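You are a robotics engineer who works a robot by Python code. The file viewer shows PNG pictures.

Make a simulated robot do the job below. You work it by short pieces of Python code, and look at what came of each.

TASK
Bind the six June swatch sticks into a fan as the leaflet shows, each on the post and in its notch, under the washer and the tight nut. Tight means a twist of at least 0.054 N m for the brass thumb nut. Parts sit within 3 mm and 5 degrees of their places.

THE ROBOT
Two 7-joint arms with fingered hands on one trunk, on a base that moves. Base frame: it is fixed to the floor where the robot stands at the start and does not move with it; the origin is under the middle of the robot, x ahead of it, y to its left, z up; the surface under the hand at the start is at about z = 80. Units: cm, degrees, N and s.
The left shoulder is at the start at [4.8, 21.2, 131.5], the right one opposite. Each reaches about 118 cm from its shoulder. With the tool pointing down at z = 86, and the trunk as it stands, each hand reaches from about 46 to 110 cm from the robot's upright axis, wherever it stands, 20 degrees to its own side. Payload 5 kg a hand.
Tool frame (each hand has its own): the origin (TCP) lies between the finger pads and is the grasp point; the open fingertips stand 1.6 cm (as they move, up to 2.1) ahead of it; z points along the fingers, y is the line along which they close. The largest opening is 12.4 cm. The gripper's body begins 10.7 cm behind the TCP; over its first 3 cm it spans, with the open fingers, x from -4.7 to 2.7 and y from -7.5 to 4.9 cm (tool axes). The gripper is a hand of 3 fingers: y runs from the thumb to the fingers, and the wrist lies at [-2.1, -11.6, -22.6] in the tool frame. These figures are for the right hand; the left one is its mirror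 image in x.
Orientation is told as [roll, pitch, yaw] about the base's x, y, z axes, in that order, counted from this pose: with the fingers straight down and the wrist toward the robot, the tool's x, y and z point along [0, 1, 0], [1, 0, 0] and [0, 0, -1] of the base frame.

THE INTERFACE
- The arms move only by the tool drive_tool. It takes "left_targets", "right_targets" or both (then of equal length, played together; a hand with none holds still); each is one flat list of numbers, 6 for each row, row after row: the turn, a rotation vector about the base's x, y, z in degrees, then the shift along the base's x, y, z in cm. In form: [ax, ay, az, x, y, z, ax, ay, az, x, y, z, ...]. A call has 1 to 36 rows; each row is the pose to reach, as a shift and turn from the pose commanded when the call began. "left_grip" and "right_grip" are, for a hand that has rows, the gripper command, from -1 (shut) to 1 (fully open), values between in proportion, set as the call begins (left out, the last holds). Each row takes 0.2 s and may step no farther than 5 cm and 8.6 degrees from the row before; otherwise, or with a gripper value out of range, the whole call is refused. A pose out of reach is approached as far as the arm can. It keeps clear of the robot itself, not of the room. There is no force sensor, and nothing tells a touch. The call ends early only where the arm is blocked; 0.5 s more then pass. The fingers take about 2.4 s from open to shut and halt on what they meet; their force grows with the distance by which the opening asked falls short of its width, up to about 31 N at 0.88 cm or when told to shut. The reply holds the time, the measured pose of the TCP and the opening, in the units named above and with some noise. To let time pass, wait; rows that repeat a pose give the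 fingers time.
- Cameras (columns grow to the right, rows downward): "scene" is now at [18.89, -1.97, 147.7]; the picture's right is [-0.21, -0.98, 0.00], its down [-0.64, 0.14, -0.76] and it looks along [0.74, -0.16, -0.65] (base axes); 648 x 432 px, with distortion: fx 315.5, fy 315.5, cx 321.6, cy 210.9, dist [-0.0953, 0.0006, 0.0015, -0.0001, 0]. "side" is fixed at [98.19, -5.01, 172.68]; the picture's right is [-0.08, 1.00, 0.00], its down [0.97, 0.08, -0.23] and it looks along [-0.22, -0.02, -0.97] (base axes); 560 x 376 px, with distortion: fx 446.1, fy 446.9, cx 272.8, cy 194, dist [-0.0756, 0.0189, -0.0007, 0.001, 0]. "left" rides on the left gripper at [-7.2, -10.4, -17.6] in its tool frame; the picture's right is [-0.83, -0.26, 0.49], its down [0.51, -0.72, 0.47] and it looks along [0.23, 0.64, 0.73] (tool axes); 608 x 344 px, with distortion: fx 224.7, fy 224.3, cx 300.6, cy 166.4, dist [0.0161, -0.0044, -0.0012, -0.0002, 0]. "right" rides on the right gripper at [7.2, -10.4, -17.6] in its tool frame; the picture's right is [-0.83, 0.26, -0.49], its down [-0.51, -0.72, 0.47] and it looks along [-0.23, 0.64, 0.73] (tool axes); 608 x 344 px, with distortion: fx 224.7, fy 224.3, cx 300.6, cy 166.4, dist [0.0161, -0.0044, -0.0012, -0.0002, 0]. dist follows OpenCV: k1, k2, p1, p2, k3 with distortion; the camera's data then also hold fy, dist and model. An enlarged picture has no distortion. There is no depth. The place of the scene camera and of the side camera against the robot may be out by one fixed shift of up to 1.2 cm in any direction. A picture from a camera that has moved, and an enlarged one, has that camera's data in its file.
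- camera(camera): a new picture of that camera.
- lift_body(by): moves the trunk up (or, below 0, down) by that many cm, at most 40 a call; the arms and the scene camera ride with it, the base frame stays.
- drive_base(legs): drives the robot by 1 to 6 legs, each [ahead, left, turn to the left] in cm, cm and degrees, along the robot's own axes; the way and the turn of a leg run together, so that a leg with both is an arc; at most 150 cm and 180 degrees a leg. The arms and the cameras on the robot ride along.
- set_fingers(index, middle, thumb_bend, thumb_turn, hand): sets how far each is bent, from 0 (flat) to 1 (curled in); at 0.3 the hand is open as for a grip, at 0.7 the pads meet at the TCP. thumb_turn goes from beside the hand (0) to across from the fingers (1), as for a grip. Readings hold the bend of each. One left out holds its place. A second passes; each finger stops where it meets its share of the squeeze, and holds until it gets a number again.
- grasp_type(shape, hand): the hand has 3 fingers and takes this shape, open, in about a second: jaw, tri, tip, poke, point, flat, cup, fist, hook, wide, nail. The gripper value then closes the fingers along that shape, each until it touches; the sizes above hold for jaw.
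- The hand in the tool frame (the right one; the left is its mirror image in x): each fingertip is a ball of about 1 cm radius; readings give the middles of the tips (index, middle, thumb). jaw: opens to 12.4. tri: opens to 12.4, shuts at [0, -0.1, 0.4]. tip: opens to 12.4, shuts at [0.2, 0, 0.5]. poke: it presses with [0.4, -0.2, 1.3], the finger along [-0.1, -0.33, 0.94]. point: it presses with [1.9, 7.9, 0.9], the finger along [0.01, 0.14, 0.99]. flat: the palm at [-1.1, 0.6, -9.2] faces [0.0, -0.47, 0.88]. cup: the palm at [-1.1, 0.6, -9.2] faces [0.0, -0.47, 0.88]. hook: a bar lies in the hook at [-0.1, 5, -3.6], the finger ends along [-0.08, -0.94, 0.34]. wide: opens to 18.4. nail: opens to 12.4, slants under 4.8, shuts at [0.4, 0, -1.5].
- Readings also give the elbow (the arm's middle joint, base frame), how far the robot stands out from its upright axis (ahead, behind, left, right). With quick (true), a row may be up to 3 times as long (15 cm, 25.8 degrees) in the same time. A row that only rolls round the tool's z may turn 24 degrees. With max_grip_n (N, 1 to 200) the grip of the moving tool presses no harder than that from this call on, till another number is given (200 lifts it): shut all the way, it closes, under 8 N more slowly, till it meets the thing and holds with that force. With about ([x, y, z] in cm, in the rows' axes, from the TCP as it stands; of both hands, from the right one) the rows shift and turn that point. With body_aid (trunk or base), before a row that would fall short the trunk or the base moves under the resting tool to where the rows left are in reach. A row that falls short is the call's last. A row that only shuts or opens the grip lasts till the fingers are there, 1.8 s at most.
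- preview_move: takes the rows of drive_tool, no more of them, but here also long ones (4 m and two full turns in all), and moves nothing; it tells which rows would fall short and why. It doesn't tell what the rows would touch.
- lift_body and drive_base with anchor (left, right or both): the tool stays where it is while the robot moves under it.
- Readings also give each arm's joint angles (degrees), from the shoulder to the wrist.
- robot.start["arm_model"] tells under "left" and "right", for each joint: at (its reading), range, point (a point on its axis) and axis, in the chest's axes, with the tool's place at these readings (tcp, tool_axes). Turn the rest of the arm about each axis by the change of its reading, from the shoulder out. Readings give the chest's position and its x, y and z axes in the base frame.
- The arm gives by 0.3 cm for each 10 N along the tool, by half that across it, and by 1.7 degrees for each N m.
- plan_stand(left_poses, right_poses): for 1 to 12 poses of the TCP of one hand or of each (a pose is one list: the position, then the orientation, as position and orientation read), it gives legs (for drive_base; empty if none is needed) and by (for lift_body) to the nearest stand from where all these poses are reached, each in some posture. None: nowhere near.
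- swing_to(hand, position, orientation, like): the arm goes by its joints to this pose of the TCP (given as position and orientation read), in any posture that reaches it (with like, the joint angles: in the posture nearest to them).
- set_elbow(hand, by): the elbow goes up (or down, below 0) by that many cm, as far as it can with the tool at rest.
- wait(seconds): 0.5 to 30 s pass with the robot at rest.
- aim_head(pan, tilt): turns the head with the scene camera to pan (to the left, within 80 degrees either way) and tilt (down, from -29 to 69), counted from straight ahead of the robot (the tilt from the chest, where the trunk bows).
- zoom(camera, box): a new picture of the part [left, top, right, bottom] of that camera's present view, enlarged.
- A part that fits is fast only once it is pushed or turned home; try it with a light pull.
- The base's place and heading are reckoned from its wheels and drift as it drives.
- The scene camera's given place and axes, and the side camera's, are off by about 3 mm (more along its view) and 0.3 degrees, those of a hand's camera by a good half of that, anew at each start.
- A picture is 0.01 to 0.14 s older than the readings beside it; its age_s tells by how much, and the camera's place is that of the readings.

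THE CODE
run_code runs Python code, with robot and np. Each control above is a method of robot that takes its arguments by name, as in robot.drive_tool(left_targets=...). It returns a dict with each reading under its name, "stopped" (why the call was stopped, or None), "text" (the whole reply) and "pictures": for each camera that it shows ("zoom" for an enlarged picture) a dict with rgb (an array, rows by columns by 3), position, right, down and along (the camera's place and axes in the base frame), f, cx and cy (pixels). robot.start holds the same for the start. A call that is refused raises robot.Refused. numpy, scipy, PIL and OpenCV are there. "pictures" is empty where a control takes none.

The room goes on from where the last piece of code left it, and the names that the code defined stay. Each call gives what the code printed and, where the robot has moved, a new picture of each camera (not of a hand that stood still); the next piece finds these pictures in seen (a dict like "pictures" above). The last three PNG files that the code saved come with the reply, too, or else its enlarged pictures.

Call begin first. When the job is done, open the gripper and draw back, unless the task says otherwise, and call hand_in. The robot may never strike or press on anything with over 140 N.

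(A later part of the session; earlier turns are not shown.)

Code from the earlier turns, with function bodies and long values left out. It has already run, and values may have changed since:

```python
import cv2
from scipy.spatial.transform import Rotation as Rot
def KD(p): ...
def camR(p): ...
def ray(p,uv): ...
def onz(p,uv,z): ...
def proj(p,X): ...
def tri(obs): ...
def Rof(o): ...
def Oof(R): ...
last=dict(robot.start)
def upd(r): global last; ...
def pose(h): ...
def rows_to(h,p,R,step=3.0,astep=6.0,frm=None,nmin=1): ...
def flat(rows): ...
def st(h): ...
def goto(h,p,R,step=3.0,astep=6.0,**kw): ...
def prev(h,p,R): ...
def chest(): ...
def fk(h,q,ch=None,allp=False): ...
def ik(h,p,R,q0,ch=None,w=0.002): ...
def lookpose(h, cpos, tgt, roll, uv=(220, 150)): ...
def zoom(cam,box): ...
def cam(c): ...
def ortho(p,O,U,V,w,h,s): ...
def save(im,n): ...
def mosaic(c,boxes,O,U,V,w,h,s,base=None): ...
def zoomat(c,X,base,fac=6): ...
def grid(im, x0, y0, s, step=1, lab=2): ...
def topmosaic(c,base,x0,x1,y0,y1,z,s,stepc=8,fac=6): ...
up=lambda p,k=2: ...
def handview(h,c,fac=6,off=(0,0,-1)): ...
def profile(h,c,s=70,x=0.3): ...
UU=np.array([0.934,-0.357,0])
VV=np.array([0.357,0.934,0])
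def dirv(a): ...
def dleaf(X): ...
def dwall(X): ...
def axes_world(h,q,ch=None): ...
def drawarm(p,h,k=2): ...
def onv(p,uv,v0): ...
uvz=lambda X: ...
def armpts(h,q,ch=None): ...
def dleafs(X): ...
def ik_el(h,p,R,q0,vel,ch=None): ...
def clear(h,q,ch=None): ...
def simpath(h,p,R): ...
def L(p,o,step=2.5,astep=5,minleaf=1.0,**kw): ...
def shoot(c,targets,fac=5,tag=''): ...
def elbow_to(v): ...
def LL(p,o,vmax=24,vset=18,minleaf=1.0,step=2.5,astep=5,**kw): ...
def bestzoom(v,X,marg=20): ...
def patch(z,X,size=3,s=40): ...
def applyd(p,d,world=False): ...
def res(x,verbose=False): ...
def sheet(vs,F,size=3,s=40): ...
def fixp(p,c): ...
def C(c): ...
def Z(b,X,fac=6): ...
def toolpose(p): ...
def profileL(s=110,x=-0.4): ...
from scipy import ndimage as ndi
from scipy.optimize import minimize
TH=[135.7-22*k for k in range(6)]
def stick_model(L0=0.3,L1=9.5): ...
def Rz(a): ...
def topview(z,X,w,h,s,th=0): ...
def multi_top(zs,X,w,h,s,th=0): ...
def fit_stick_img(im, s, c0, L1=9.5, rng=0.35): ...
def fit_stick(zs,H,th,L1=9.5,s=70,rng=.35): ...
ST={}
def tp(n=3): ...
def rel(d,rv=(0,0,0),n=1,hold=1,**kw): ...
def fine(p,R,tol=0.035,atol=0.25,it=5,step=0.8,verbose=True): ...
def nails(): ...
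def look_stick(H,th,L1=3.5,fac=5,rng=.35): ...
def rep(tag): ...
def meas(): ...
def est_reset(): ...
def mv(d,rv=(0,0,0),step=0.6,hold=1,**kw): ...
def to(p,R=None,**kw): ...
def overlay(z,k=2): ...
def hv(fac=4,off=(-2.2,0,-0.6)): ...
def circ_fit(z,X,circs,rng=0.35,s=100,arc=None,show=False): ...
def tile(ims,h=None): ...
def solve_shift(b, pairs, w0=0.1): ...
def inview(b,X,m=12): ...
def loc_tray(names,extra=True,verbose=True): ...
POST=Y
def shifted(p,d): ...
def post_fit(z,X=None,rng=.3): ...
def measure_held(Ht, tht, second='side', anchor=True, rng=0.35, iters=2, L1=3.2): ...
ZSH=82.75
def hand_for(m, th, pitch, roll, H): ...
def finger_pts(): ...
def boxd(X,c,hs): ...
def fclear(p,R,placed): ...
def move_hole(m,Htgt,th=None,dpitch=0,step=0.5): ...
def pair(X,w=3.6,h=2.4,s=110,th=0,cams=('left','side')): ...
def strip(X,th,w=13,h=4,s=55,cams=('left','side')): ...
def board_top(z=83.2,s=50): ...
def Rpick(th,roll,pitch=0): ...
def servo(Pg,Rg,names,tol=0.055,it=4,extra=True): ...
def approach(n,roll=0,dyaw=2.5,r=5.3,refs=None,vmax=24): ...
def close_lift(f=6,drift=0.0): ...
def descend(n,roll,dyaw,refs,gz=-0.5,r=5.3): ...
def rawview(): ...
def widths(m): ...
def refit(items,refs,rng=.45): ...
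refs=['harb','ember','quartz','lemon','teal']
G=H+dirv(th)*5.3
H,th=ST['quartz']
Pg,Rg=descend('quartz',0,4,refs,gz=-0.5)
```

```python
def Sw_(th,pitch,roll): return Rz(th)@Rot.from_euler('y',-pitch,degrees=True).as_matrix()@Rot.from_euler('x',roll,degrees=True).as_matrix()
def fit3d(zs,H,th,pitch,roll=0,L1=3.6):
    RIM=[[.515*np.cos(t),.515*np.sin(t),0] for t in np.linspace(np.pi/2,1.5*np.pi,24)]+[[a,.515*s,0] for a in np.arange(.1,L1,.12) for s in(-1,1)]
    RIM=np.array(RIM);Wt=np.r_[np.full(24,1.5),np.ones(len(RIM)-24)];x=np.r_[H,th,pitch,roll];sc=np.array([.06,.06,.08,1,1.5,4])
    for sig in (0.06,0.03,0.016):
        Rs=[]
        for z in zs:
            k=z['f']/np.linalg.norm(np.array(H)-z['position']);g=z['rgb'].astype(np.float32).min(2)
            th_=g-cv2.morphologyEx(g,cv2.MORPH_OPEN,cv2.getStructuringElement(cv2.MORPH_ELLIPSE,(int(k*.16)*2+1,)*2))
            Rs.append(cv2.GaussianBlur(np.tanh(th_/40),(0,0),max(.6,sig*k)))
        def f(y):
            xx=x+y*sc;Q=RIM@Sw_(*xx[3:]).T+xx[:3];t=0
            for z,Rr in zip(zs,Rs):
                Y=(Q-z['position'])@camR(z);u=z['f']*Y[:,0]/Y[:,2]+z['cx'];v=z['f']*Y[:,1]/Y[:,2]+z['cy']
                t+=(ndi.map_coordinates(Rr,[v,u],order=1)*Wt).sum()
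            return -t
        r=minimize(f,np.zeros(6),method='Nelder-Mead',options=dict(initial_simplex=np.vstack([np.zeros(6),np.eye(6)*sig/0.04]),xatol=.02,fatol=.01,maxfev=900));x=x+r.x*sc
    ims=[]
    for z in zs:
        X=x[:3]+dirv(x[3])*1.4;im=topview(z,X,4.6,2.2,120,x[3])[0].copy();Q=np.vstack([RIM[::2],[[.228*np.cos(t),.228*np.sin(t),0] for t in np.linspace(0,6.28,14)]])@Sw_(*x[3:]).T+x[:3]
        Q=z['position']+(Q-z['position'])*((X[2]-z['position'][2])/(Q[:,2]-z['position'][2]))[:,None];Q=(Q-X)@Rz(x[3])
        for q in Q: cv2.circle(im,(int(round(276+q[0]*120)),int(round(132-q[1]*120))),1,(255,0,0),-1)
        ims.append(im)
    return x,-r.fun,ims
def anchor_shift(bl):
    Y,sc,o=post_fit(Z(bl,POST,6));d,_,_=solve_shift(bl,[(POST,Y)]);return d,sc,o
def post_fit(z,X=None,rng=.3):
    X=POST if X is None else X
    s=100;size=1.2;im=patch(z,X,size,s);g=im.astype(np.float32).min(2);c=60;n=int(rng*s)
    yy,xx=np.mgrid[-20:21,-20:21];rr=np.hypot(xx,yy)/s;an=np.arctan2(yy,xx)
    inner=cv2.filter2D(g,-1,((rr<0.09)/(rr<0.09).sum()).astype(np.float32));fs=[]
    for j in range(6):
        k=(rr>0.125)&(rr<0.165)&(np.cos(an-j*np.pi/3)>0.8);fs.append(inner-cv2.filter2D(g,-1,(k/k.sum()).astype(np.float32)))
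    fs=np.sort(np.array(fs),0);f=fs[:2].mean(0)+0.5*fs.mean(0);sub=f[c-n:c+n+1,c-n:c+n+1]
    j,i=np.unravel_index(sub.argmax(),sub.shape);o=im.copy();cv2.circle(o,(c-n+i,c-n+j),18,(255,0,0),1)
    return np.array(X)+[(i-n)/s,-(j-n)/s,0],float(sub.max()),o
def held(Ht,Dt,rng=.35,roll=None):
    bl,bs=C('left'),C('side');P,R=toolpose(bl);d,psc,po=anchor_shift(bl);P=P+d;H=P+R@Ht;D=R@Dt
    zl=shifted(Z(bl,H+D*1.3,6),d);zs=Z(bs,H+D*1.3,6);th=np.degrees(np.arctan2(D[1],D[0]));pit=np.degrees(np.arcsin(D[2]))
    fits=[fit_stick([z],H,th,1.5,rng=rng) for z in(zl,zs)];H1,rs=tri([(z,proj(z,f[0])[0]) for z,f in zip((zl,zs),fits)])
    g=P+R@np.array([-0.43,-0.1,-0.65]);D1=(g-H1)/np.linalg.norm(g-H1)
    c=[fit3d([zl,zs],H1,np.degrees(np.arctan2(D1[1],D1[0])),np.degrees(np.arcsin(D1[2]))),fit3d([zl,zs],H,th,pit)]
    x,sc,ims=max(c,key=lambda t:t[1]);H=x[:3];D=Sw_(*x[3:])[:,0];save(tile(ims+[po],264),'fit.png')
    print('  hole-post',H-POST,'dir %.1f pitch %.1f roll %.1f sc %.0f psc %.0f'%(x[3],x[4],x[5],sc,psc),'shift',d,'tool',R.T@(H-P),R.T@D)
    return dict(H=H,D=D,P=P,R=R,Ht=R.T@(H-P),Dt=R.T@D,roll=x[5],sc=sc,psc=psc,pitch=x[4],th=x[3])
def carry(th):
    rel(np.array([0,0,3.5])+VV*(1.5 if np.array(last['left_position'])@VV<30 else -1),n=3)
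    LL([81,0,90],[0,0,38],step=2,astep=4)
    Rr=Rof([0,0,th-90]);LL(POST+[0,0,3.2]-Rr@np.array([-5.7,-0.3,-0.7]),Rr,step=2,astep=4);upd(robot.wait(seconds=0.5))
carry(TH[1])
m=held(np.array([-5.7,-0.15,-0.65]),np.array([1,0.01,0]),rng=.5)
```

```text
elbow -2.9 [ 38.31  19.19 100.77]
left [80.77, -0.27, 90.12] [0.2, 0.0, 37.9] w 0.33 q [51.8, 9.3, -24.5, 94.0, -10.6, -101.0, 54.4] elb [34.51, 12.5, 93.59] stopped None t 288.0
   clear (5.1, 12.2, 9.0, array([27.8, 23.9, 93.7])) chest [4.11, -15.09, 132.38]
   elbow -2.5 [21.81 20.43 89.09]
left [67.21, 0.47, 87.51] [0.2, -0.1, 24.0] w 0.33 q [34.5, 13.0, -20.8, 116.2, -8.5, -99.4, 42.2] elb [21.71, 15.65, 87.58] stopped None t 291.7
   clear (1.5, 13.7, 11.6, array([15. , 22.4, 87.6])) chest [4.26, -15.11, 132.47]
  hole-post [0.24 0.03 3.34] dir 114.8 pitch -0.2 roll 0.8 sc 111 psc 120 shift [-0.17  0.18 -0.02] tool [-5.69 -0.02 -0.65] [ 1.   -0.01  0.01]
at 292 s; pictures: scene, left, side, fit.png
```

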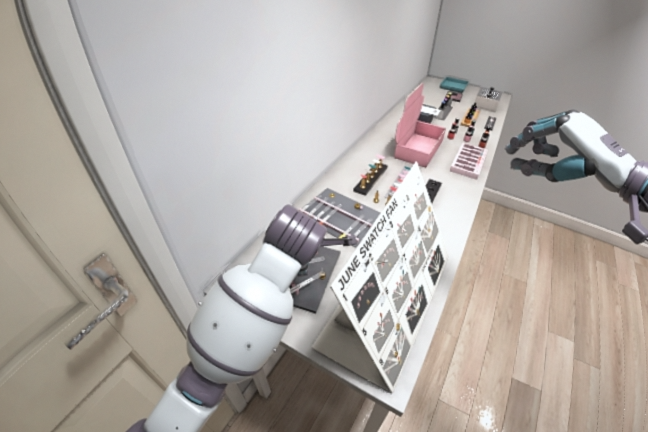

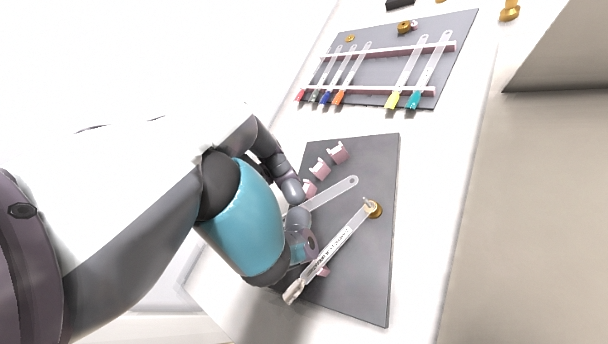

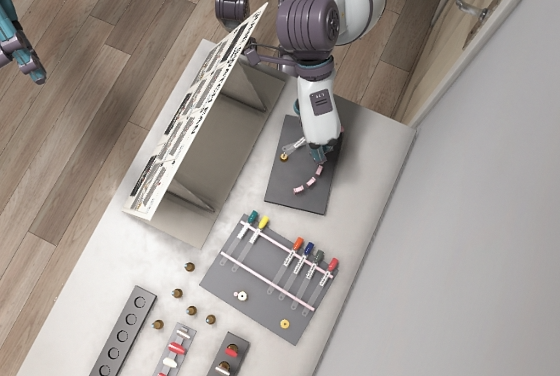

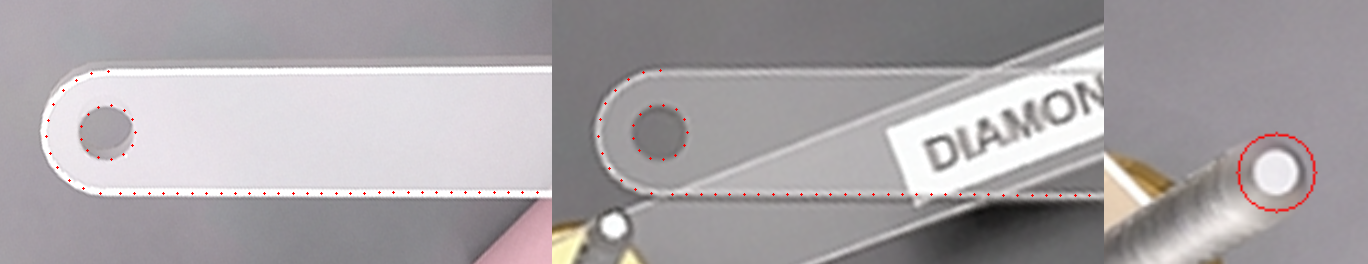

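```python
def glide(m,th,hs,gain=0.75):
    for i,h in enumerate(hs):
        e=POST-m['H'];g=1 if np.linalg.norm(e[:2])>0.2 else gain
        tgt=m['H']+[e[0]*g,e[1]*g,0];tgt[2]=POST[2]+h
        move_hole(m,tgt,th if abs(m['th']-th)>0.6 and h>1 else None);m2=held(m['Ht'],m['Dt'],rng=.25)
        ok=np.abs(m2['Ht']-m['Ht']).max()<0.17 and m2['psc']>25
        m=m2
        if not ok: print('  CHECK: pose in hand changed or fit doubtful');break
    return m
m=glide(m,TH[1],[1.9,1.4,1.0,0.7,0.45]);print(clear('left',last['left_joint angles']))
```

```text
hole-post [ 0.03 -0.08  1.92] dir 113.6 pitch -0.3 roll 1.0 sc 101 psc 112 shift [-0.1   0.18  0.  ] tool [-5.67 -0.06 -0.71] [ 1.   -0.01 -0.  ]
  hole-post [ 0.   -0.11  1.41] dir 113.7 pitch -0.3 roll 0.8 sc 109 psc 106 shift [-0.01  0.02  0.  ] tool [-5.68  0.01 -0.61] [ 1.   -0.02  0.  ]
  hole-post [-0.01  0.17  1.31] dir 113.8 pitch -0.0 roll 2.5 sc 115 psc 65 shift [0.08 0.14 0.08] tool [-5.63 -0.17 -0.9 ] [ 1.   -0.02 -0.  ]
  CHECK: pose in hand changed or fit doubtful
(2.7, 13.9, 11.9, array([13.5, 22.2, 87.2]))
at 295 s; pictures: scene, left, side, fit.png
```

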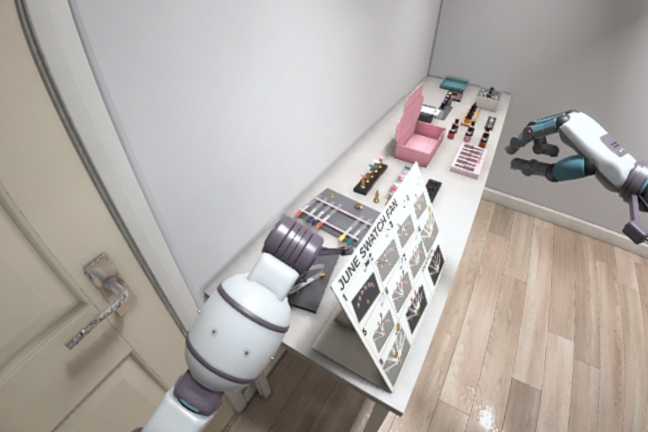

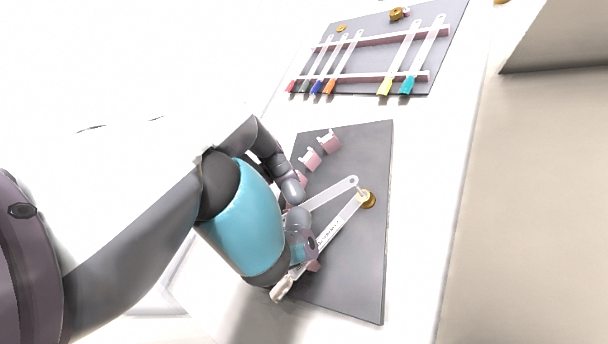

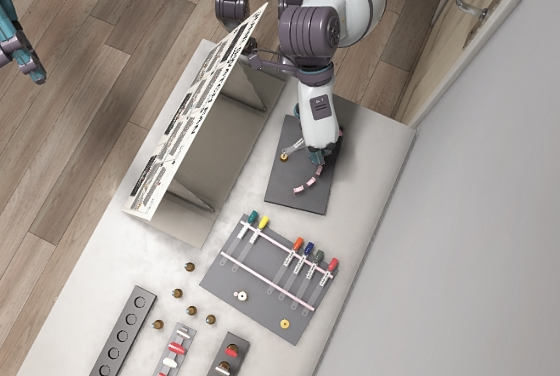

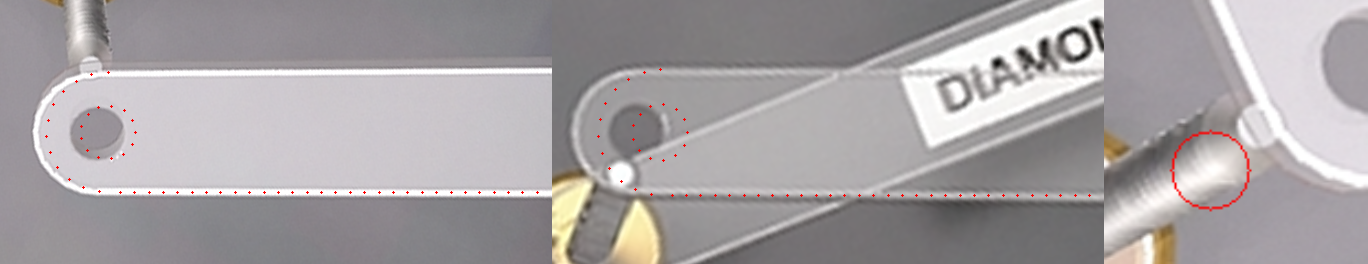

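```python
def fit2d(z,H,th,pitch,roll,L1=3.0,rng=.2):
    # position along the plane z=H[2] and direction, from one camera
    RIM=np.array([[.515*np.cos(t),.515*np.sin(t),0] for t in np.linspace(np.pi/2,1.5*np.pi,24)]+[[a,.515*s,0] for a in np.arange(.1,L1,.12) for s in(-1,1)]);Wt=np.r_[np.full(24,2.),np.ones(len(RIM)-24)]
    k=z['f']/np.linalg.norm(np.array(H)-z['position']);g=z['rgb'].astype(np.float32).min(2)
    t_=g-cv2.morphologyEx(g,cv2.MORPH_OPEN,cv2.getStructuringElement(cv2.MORPH_ELLIPSE,(int(k*.16)*2+1,)*2));Rr=cv2.GaussianBlur(np.tanh(t_/40),(0,0),max(.6,.02*k));Rc=camR(z)
    def f(y):
        Q=RIM@Sw_(th+y[2]*20,pitch,roll).T+H+[y[0],y[1],0];Y=(Q-z['position'])@Rc
        return -(ndi.map_coordinates(Rr,[z['f']*Y[:,1]/Y[:,2]+z['cy'],z['f']*Y[:,0]/Y[:,2]+z['cx']],order=1)*Wt).sum()
    b=min((f([a,b_,t]),a,b_,t) for a in np.arange(-rng,rng+.01,.04) for b_ in np.arange(-rng,rng+.01,.04) for t in(-.05,0,.05))
    r=minimize(f,b[1:],method='Nelder-Mead',options=dict(initial_simplex=np.array(b[1:])+np.vstack([np.zeros(3),np.eye(3)*.02]),xatol=.002));y=r.x
    Hn=H+[y[0],y[1],0];tn=th+y[2]*20;X=Hn+dirv(tn)*1.4;im=topview(z,X,4.6,2.2,120,tn)[0].copy()
    for q in np.vstack([RIM[::3],[[.228*np.cos(t),.228*np.sin(t),0] for t in np.linspace(0,6.28,14)]]): cv2.circle(im,(int(round(108+q[0]*120)),int(round(132-q[1]*120))),1,(255,0,0),-1)
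    return Hn,tn,-r.fun,im
def track(m,zpred=None):
    # keeps the pose in the hand (Ht,Dt); xy from the side camera; reports slip seen by the left camera
    bl,bs=C('left'),C('side');P,R=toolpose(bl);P2,_=pose('left');H0=P+R@m['Ht'];D=R@m['Dt'];th=np.degrees(np.arctan2(D[1],D[0]));pit=np.degrees(np.arcsin(D[2]))
    Hl,tl,s1,i1=fit2d(Z(bl,H0+D*1.3),H0,th,pit,m['roll'],rng=.28);slip=R.T@(Hl-H0)
    H=(P+P2)/2+R@m['Ht']
    if zpred is not None: H[2]=0.6*zpred+0.4*H[2]
    Hs,ts,s2,i2=fit2d(Z(bs,H+D*1.3),H,th,pit,m['roll'],rng=.32);save(np.hstack([i1,i2]),'fit.png')
    print('  hole-post',Hs-POST,'dir %.1f'%ts,'slip',slip,'sc %.0f %.0f'%(s1,s2))
    o=dict(m);o.update(H=Hs,D=Sw_(ts,pit,0)[:,0],P=Hs-R@m['Ht'],R=R,th=ts,slip=slip);return o
def glide(m,th,hs,gain=0.75):
    for i,h in enumerate(hs):
        e=POST-m['H'];g=1 if np.linalg.norm(e[:2])>0.2 else gain
        tgt=m['H']+[e[0]*g,e[1]*g,0];tgt[2]=POST[2]+h
        move_hole(m,tgt,th if abs(m['th']-th)>0.6 and h>1 else None);m=track(m,tgt[2])
        if np.abs(m['slip']).max()>0.1: print('  CHECK: slip');break
    return m
m['Ht']=np.array([-5.68,-0.025,-0.66]);m['roll']=1
m=track(m,POST[2]+1.0)
m=glide(m,TH[1],[0.75,0.55,0.38])
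```

```text
hole-post [-0.04 -0.    0.98] dir 113.6 slip [-0.01 -0.    0.  ] sc 72 48
  hole-post [-0.06 -0.    0.75] dir 113.8 slip [-0.01 -0.    0.  ] sc 70 47
  hole-post [0.04 0.02 0.57] dir 113.5 slip [-0.01  0.    0.  ] sc 69 48
  hole-post [0.02 0.01 0.35] dir 113.3 slip [-0.01 -0.    0.  ] sc 64 49
at 297 s; pictures: scene, left, side, fit.png
```

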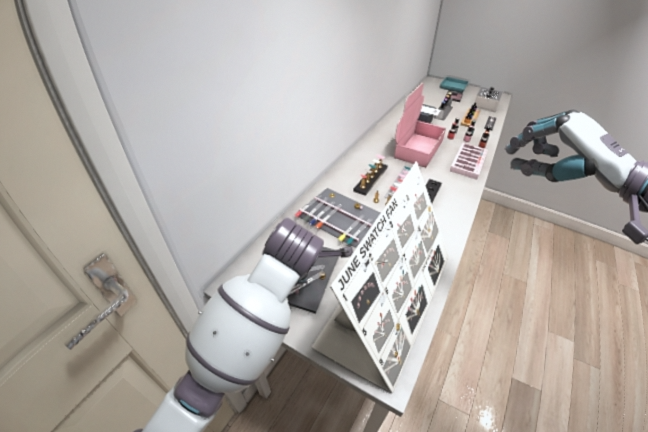

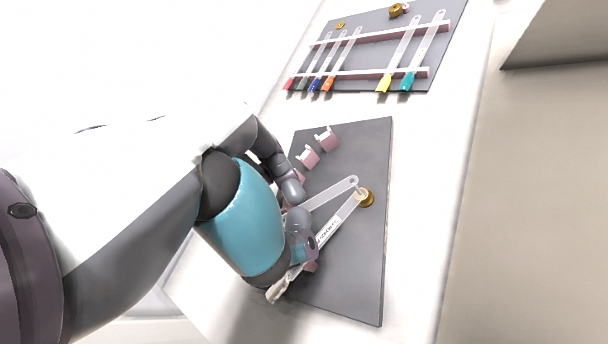

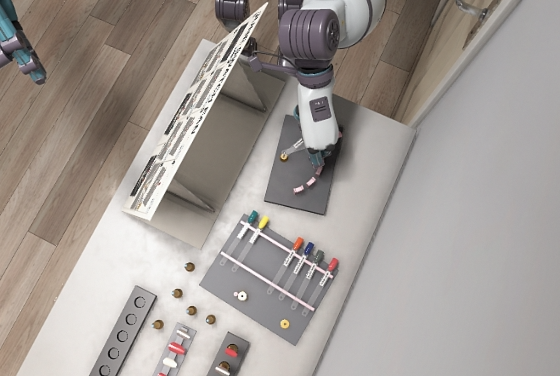

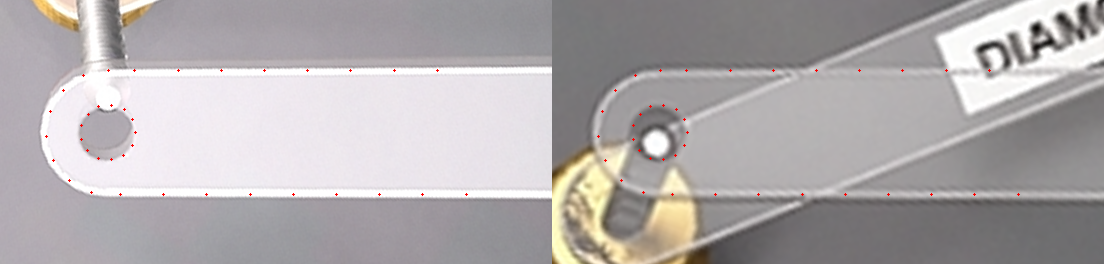

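```python
m=glide(m,TH[1],[0.05,-0.25,-0.6,-1.0],gain=0.7);print(fclear(m['P'],m['R'],1))
```

```text
hole-post [0.01 0.02 0.05] dir 113.5 slip [-0. -0.  0.] sc 68 50
  hole-post [-0.01  0.01 -0.24] dir 113.1 slip [0.   0.05 0.  ] sc 69 50
  hole-post [-0.02  0.02 -0.62] dir 113.3 slip [0.   0.05 0.  ] sc 71 53
  hole-post [-0.03  0.04 -0.99] dir 113.0 slip [-0.    0.06  0.  ] sc 73 55
(array([1.08, 1.5 , 0.68, 0.8 , 2.53, 4.35]), array([0.65]))
at 300 s; pictures: scene, left, side, fit.png
```

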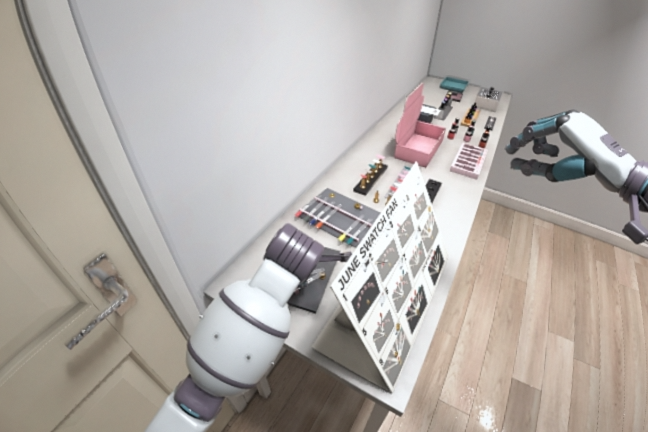

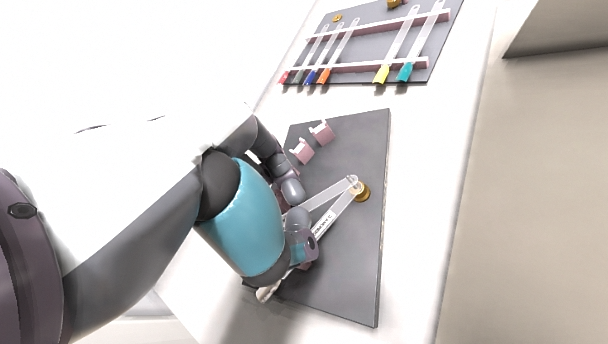

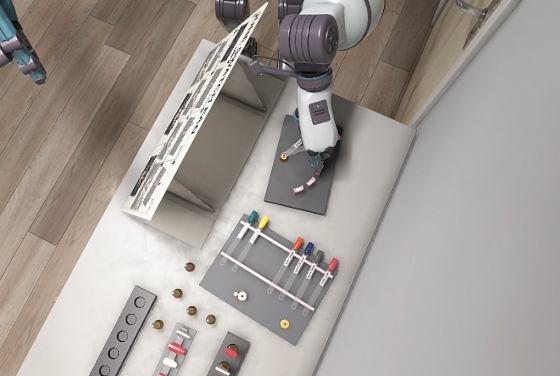

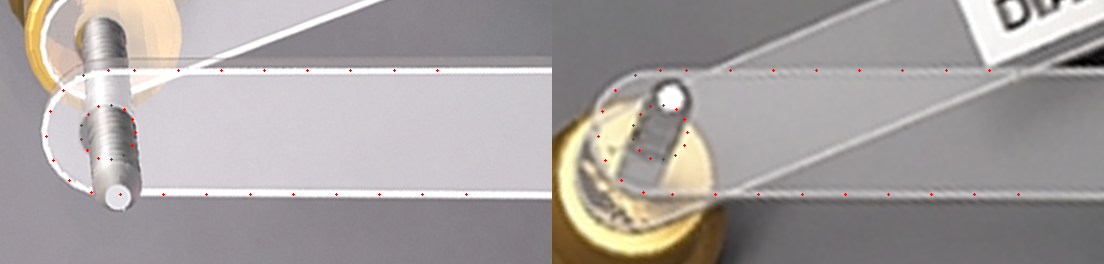

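```python
def seat(m,k,above=0.18):
    zt=ZSH+.2*(k+1)+above;dz=zt-m['H'][2];lat=dirv(TH[k]+90)*np.radians(TH[k]-m['th'])*5.3
    rel(lat+[0,0,dz*.4],n=2,hold=1);rel([0,0,dz*.6],n=3,hold=2);m=track(m,zt);print(fclear(m['P'],m['R'],k),last['left_fingertips']);return m
def release(k):
    r=upd(robot.drive_tool(left_targets=[0]*6,left_grip=-0.85));upd(robot.wait(seconds=0.6));print(last['left_width'],last['left_fingertips'])
    X=np.r_[POST[:2],ZSH+.2*(k+1)]+dirv(TH[k])*4.5;a=strip(X,TH[k])
    rel([0,0,1.2],n=4);rel(np.array([0,0,3])+VV*(1.0 if k<3 else 0),n=4);save(np.vstack([a,strip(X,TH[k])]),'a.png')
m=seat(m,1);release(1)
LL([81,0,91],[0,0,38]);LL([93,2,88],[0,0,60])
bc=C('scene');save(up(Z(bc,np.r_[POST[:2],83]+dirv(110)*4)),'b.png')
```

```text
hole-post [-0.09  0.01 -1.58] dir 113.0 slip [ 0.03  0.06 -0.  ] sc 70 54
(array([0.49, 1.19, 0.52, 0.56, 2.25, 4.36]), array([0.04])) [[-0.57, 1.09, -1.33], [1.29, -0.39, -6.8], [-0.25, -1.34, -1.63]]
0.95 [[-0.5, 1.46, -1.42], [1.32, -0.47, -5.72], [-0.3, -1.45, -1.56]]
left [80.94, -0.18, 90.92] [0.0, -0.1, 37.8] w 0.95 q [53.7, 12.1, -27.7, 94.2, -7.0, -102.1, 57.4] elb [35.63, 14.43, 95.04] stopped None t 308.5
   clear (5.7, 9.9, 6.6, array([28. , 26.2, 94.9])) chest [4.08, -15.04, 132.4]
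   elbow -2.5 [28.39 19.36 92.53]
left [93.08, 1.82, 87.86] [0.5, 0.1, 59.9] w 0.95 q [66.3, -1.0, -17.5, 59.8, -23.3, -94.8, 69.4] elb [43.34, 4.01, 102.19] stopped None t 311.7
   clear (6.1, 12.9, 13.8, array([ 39.3,  19.5, 102. ])) chest [4.29, -15.08, 132.45]
at 312 s; pictures: scene, left, side, fit.png, a.png, b.png
```

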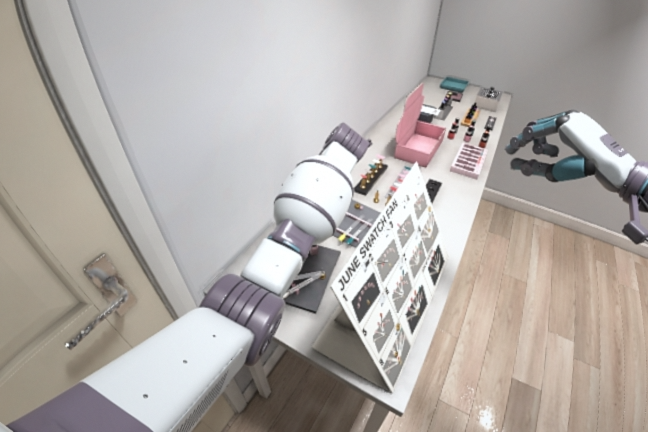

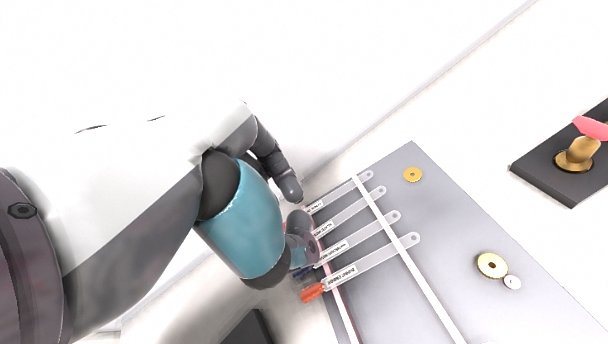

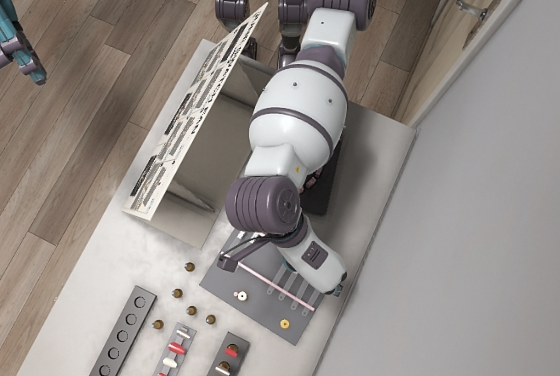

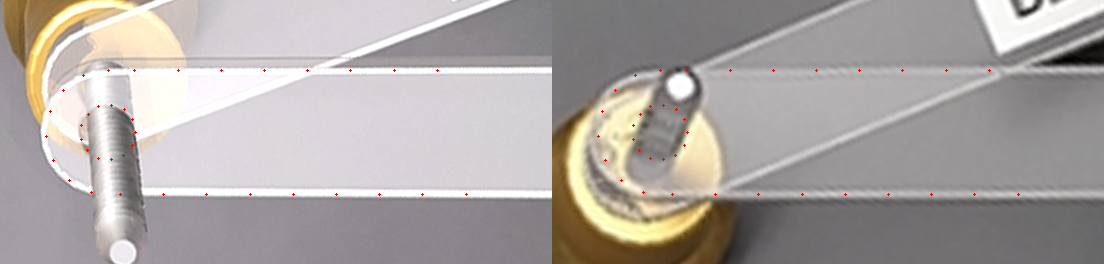

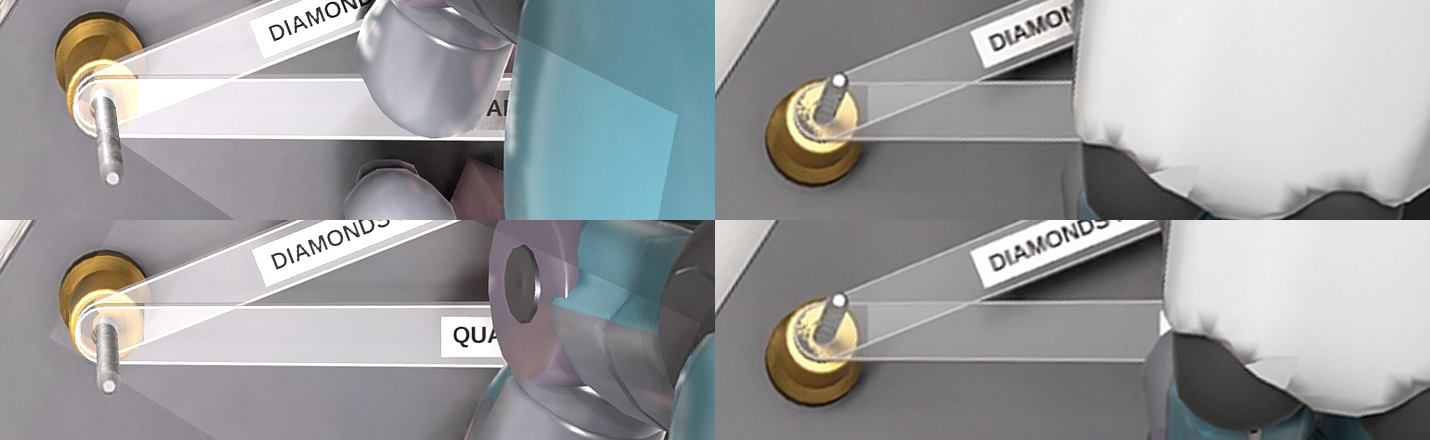

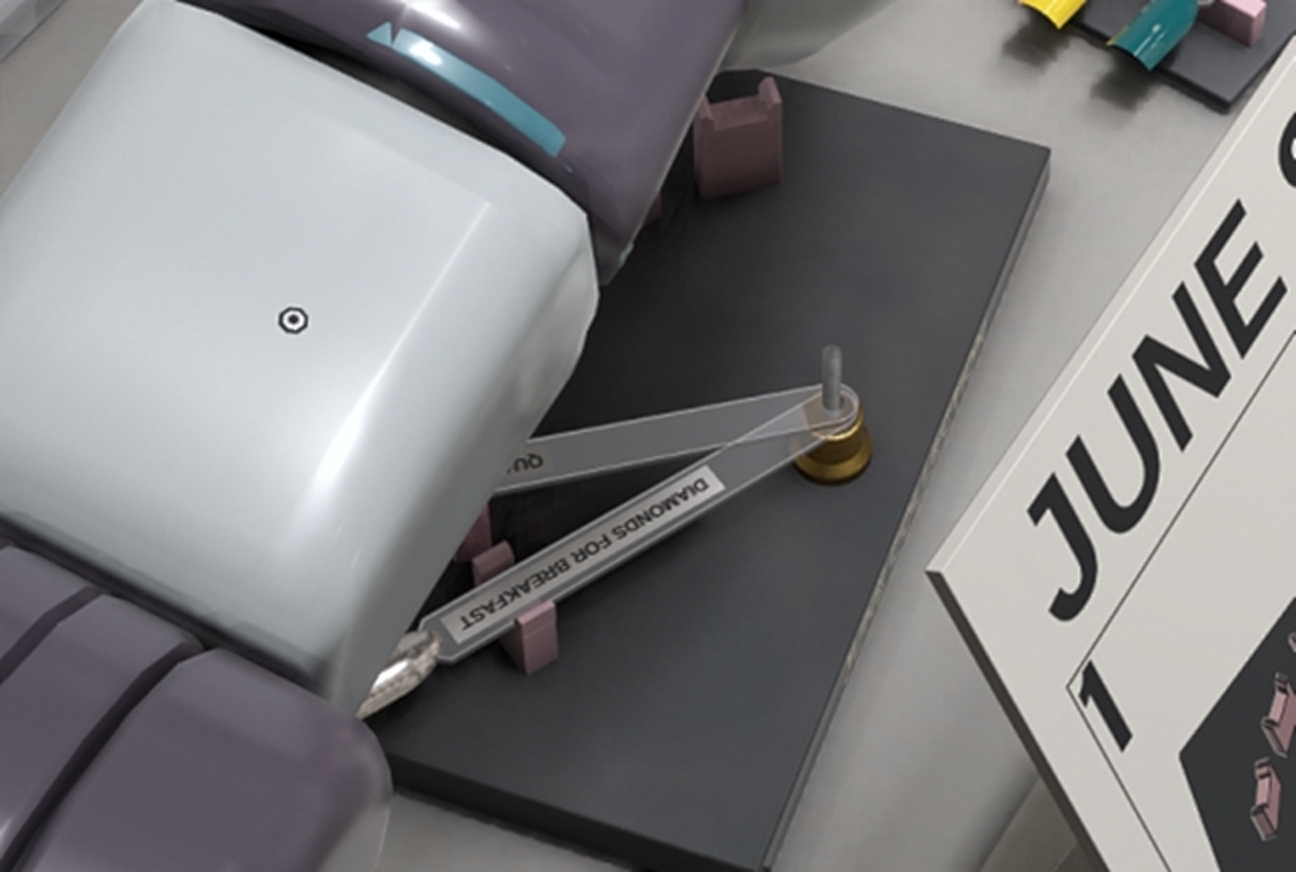

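```python
bs,bc,br,bl=C('side'),C('scene'),C('right'),C('left')
z1=fixp(zoom('side',[290,230,430,376]),'side');z2=fixp(zoom('side',[380,20,540,170]),'side');z3=fixp(zoom('scene',[90,120,290,400]),'scene');z4=fixp(zoom('left',[290,60,500,220]),'left')
for z,n in((z1,'a'),(z2,'b'),(z3,'c')): print(z['rgb'].shape)
pad=lambda im:np.pad(im,((0,440-im.shape[0]),(0,650-im.shape[1]),(0,0)))
save(np.vstack([np.hstack([pad(z1['rgb']),pad(z2['rgb'])]),np.hstack([pad(z3['rgb']),pad(z4['rgb'])])]),'a.png')
```

```text
(375, 560, 3)
(375, 560, 3)
(436, 648, 3)
at 312 s; pictures: a.png
```

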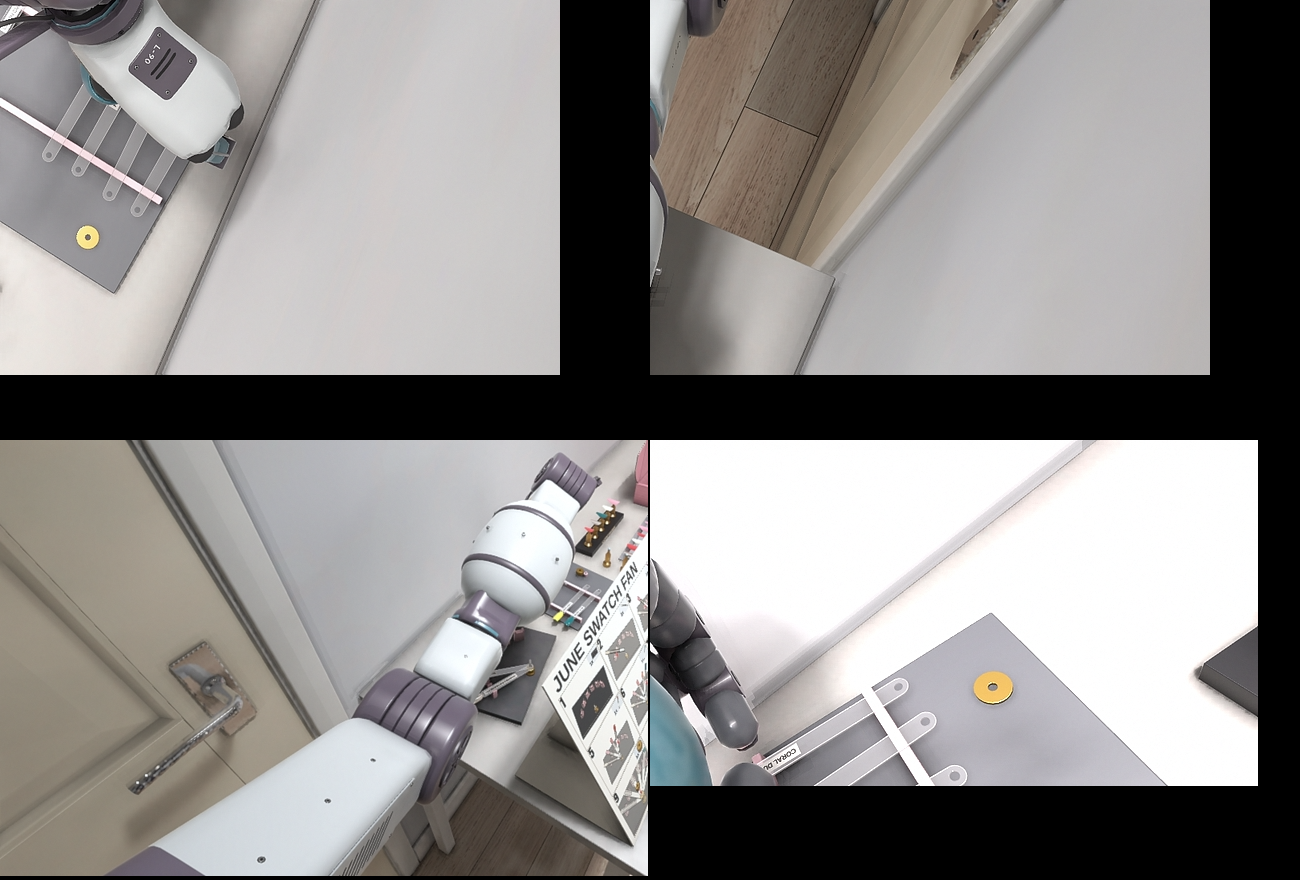

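```python
def vline(obs):
    A=[];b=[]
    for p,uv in obs:
        o,v=ray(p,uv);n=np.array([-v[1],v[0]]);n/=np.linalg.norm(n);A.append(n);b.append(n@o[:2])
    X=np.linalg.lstsq(np.array(A),np.array(b),rcond=None)[0];return np.r_[X,0],np.array(A)@X-b
X,r_=vline([(z3,(218,2)),(z3,(330,225)),(z2,(1065-650,2)),(z2,(900-650,188))]);print(uvz(X),r_)
for uv in [(318,3),(160,370)]: print('table edge',uvz(onz(z1,uv,80.2)))
print(uvz(onz(z2,(833-650,277),80.2)))
# band edge = table's shadow line on the wall, seen from left camera and side camera
for uv in [(1070-650,2),(790-650,660-440)]:
    print('left ray over table edge band',[round(float(onv(z4,uv,v)[2]),2) for v in(44,45,46,47)])
for uv in [(324,3),(166,370)]:
    print('side',[round(float(onv(z1,uv,v)[2]),2) for v in(44,45,46,47)])
```

```text
[44.85 44.45  0.  ] [-0.21  0.21  0.21 -0.21]
table edge [72.23 44.51 80.2 ]
table edge [104.1   44.19  80.2 ]
[47.39 44.06 80.2 ]
left ray over table edge band [81.06, 79.87, 78.69, 77.5]
left ray over table edge band [81.41, 80.24, 79.07, 77.9]
side [86.43, 79.94, 73.46, 66.97]
side [84.29, 77.64, 70.99, 64.34]
at 312 s; pictures: none, as the robot has not moved
```

```python
X=UU*100+VV*43+[0,0,80.2];ims=[]
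for b in (bs,bl):
    im=topview(Z(b,X,5),X,10,8,60,-20.9)[0].astype(float);im=np.clip((im-im.min())/(im.max()-im.min()),0,1)**(3 if b is bl else 1)*255;im=im.astype(np.uint8).copy()
    for v in range(40,47): cv2.line(im,(0,int((47-v)*60)),(25,int((47-v)*60)),(255,0,0),1);cv2.putText(im,str(v),(28,int((47-v)*60)+4),0,.4,(255,0,0))
    ims.append(im)
save(np.hstack(ims),'a.png')
P,R=toolpose(bl);z=Z(bs,P+R@[0,4,-4]);im,_=ortho(z,P+R@np.array([-5,-1,-4.4]),R[:,1],R[:,0],10,10,60)
for y in range(0,9): cv2.line(im,((y+1)*60,0),((y+1)*60,25),(255,0,0),1);cv2.putText(im,str(y),((y+1)*60,40),0,.4,(255,0,0))
save(im,'b.png')
```

```text
at 312 s; pictures: a.png, b.png
```

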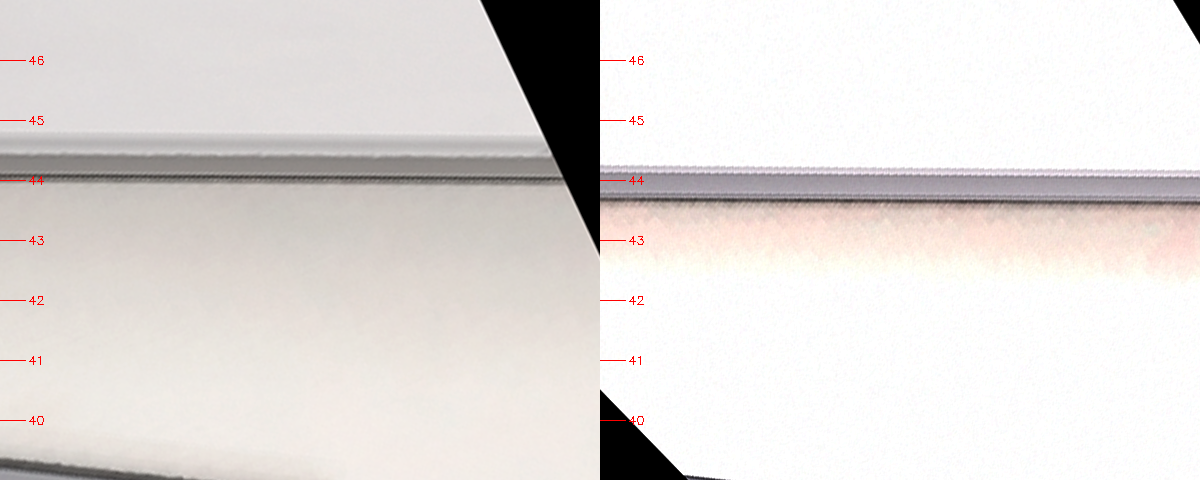

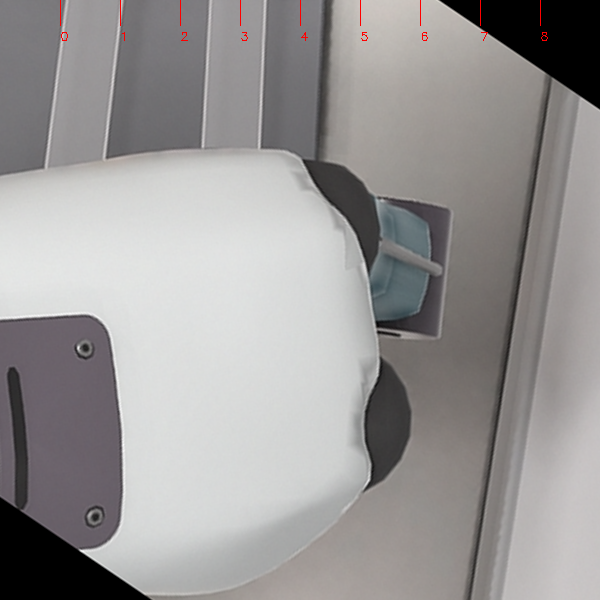

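```python
rel([0,0,0],left_grip=-0.875);rel([0,0,0]);print(last['left_width'],nails())
refs=['harb','ember','slate']
H,th=ST['coral'];G=H+dirv(th)*5.0+[0,0,-0.1];Rg=Rpick(th+2,-1.5);Pg=G-Rg@np.array([-0.4,-0.0,-0.51])
print('PIP v',max((Pg+Rg@np.array([x,6.38,-4.4]))@VV for x in(-1.6,.6)))
L(Pg+[0,0,3]-VV*1.2,Rg,step=1.2);L(Pg+[0,0,1.6]-VV*0.9,Rg,step=1)
ims=[]
def wallview():
    bs,bl=C('side'),C('left');P,R=toolpose(bl);X=P+R@[-0.5,6.3,-4.4]
    a=topview(Z(bs,X),X,5,4,70,-20.9)[0];b=Z(bl,P+R@[-1,4,-3],4)['rgb'];b=(255*(b/255.)**2.5).astype(np.uint8);return tile([a,b],300)
for o in (0.5,0.25,0.0):
    P,R=servo(Pg+[0,0,1.2]-VV*o,Rg,refs,tol=0.08,it=2);print(o,last['left_fingertips'],last['left_width']);ims.append(wallview())
save(np.vstack(ims),'a.png')
```

```text
0.86 (array([-0.4 , -0.09, -0.58]), np.float64(1.4699999999999998))
PIP v 44.34542041329958
left [95.7, 2.91, 84.26] [-0.1, -1.7, 65.1] w 0.86 q [70.5, -1.3, -20.3, 46.7, -23.0, -89.4, 78.8] elb [45.61, 3.71, 104.99] stopped None t 314.1
   clear (6.9, 11.7, 14.9, array([ 41.2,  19.9, 104.8])) chest [4.14, -14.97, 132.48]
left [96.01, 2.98, 82.92] [0.3, -1.5, 64.6] w 0.86 q [70.9, -1.5, -20.2, 44.1, -22.8, -87.4, 78.9] elb [45.58, 3.65, 104.97] stopped None t 315.0
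   clear (6.9, 11.4, 15.2, array([ 41.5,  19.8, 105.1])) chest [4.19, -14.99, 132.47]
  servo [ 0.15  0.39 -0.4 ] [-0.09 -0.4   0.11]
  servo [ 0.03 -0.06 -0.03] [-0.03 -0.37  0.08]
0.5 [[-0.51, 1.44, -1.48], [1.33, -0.45, -5.65], [-0.3, -1.45, -1.56]] 0.86
  servo [ 0.12  0.17 -0.02] [-0.03 -0.37  0.08]
  servo [ 0.01  0.01 -0.04] [-0.06 -0.34  0.1 ]
0.25 [[-0.51, 1.44, -1.48], [1.33, -0.45, -5.65], [-0.3, -1.45, -1.56]] 0.86
  servo [ 0.1   0.25 -0.03] [-0.06 -0.34  0.1 ]
  servo [-0.02  0.01  0.07] [-0.   -0.37  0.09]
0.0 [[-0.51, 1.44, -1.48], [1.33, -0.45, -5.65], [-0.3, -1.45, -1.56]] 0.86
at 317 s; pictures: scene, left, side, loc.png, a.png
```

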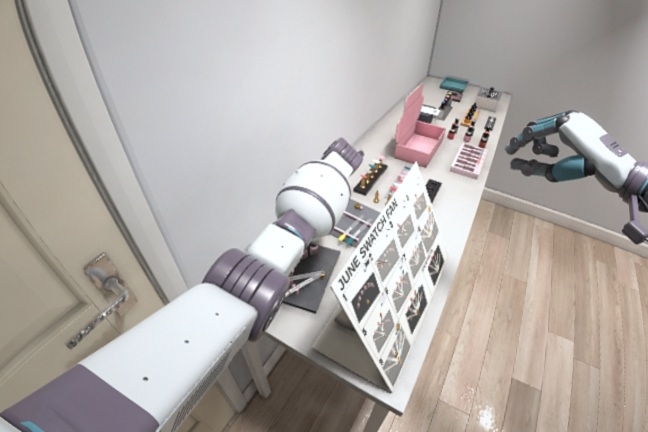

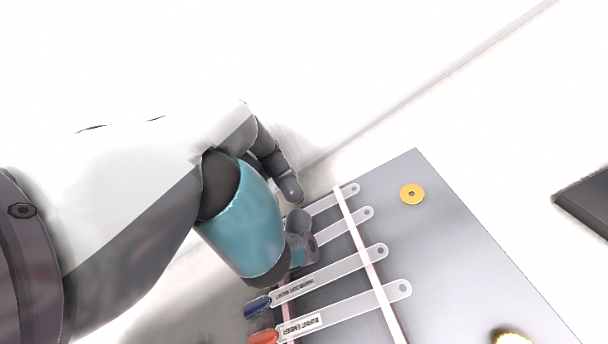

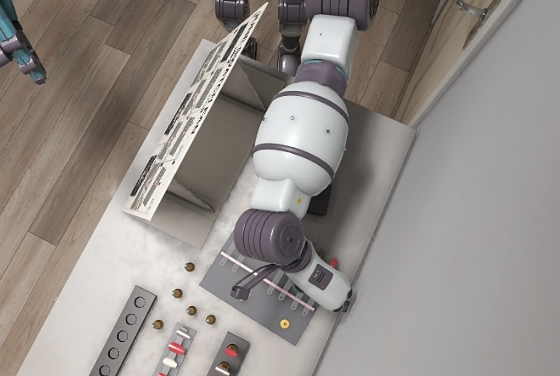

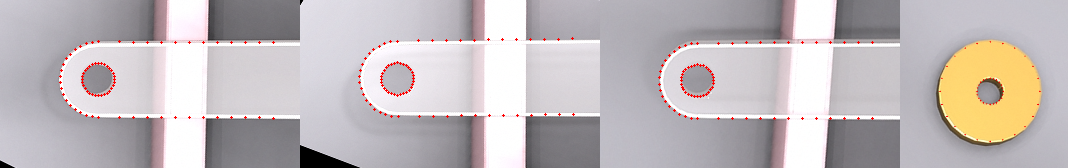

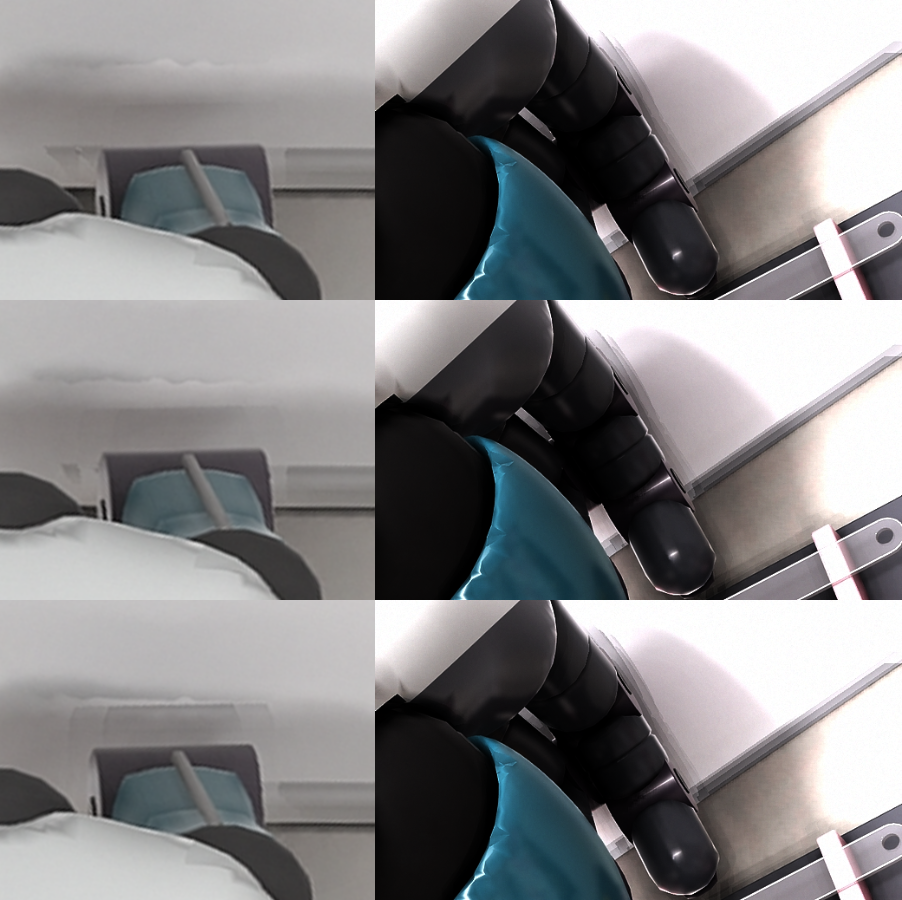

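```python
Pg=G-Rg@np.array([-0.4,-0.06,-0.51])
servo(Pg+[0,0,0.65],Rg,refs,tol=0.06,it=2);rel([0,0,-0.35],n=2);P,R=loc_tray(refs);print(Pg-P);rel(Pg-P,n=2,hold=2)
P,R=servo(Pg,Rg,refs,it=1,tol=0.06);print('G in tool',R.T@(G-P),last['left_width'],last['left_fingertips']);save(overlay(hv()),'a.png')
```

```text
servo [ 0.01  0.07 -0.48] [-0.   -0.37  0.09]
  servo [-0.03 -0.02 -0.07] [-0.06 -0.41 -0.11]
  servo [-0.02 -0.05  0.05] [-0.06 -0.33  0.01]
  shift [-0.1   0.11 -0.03] [0.005, 0.005, 0.008, 0.01] [0.01 0.02 0.04]
[ 0.02 -0.03 -0.31]
  servo [-0.01 -0.04 -0.03] [-0.07 -0.31  0.01]
G in tool [-0.41 -0.1  -0.48] 0.86 [[-0.51, 1.44, -1.48], [1.33, -0.45, -5.65], [-0.3, -1.45, -1.56]]
at 320 s; pictures: scene, left, side, loc.png, a.png
```

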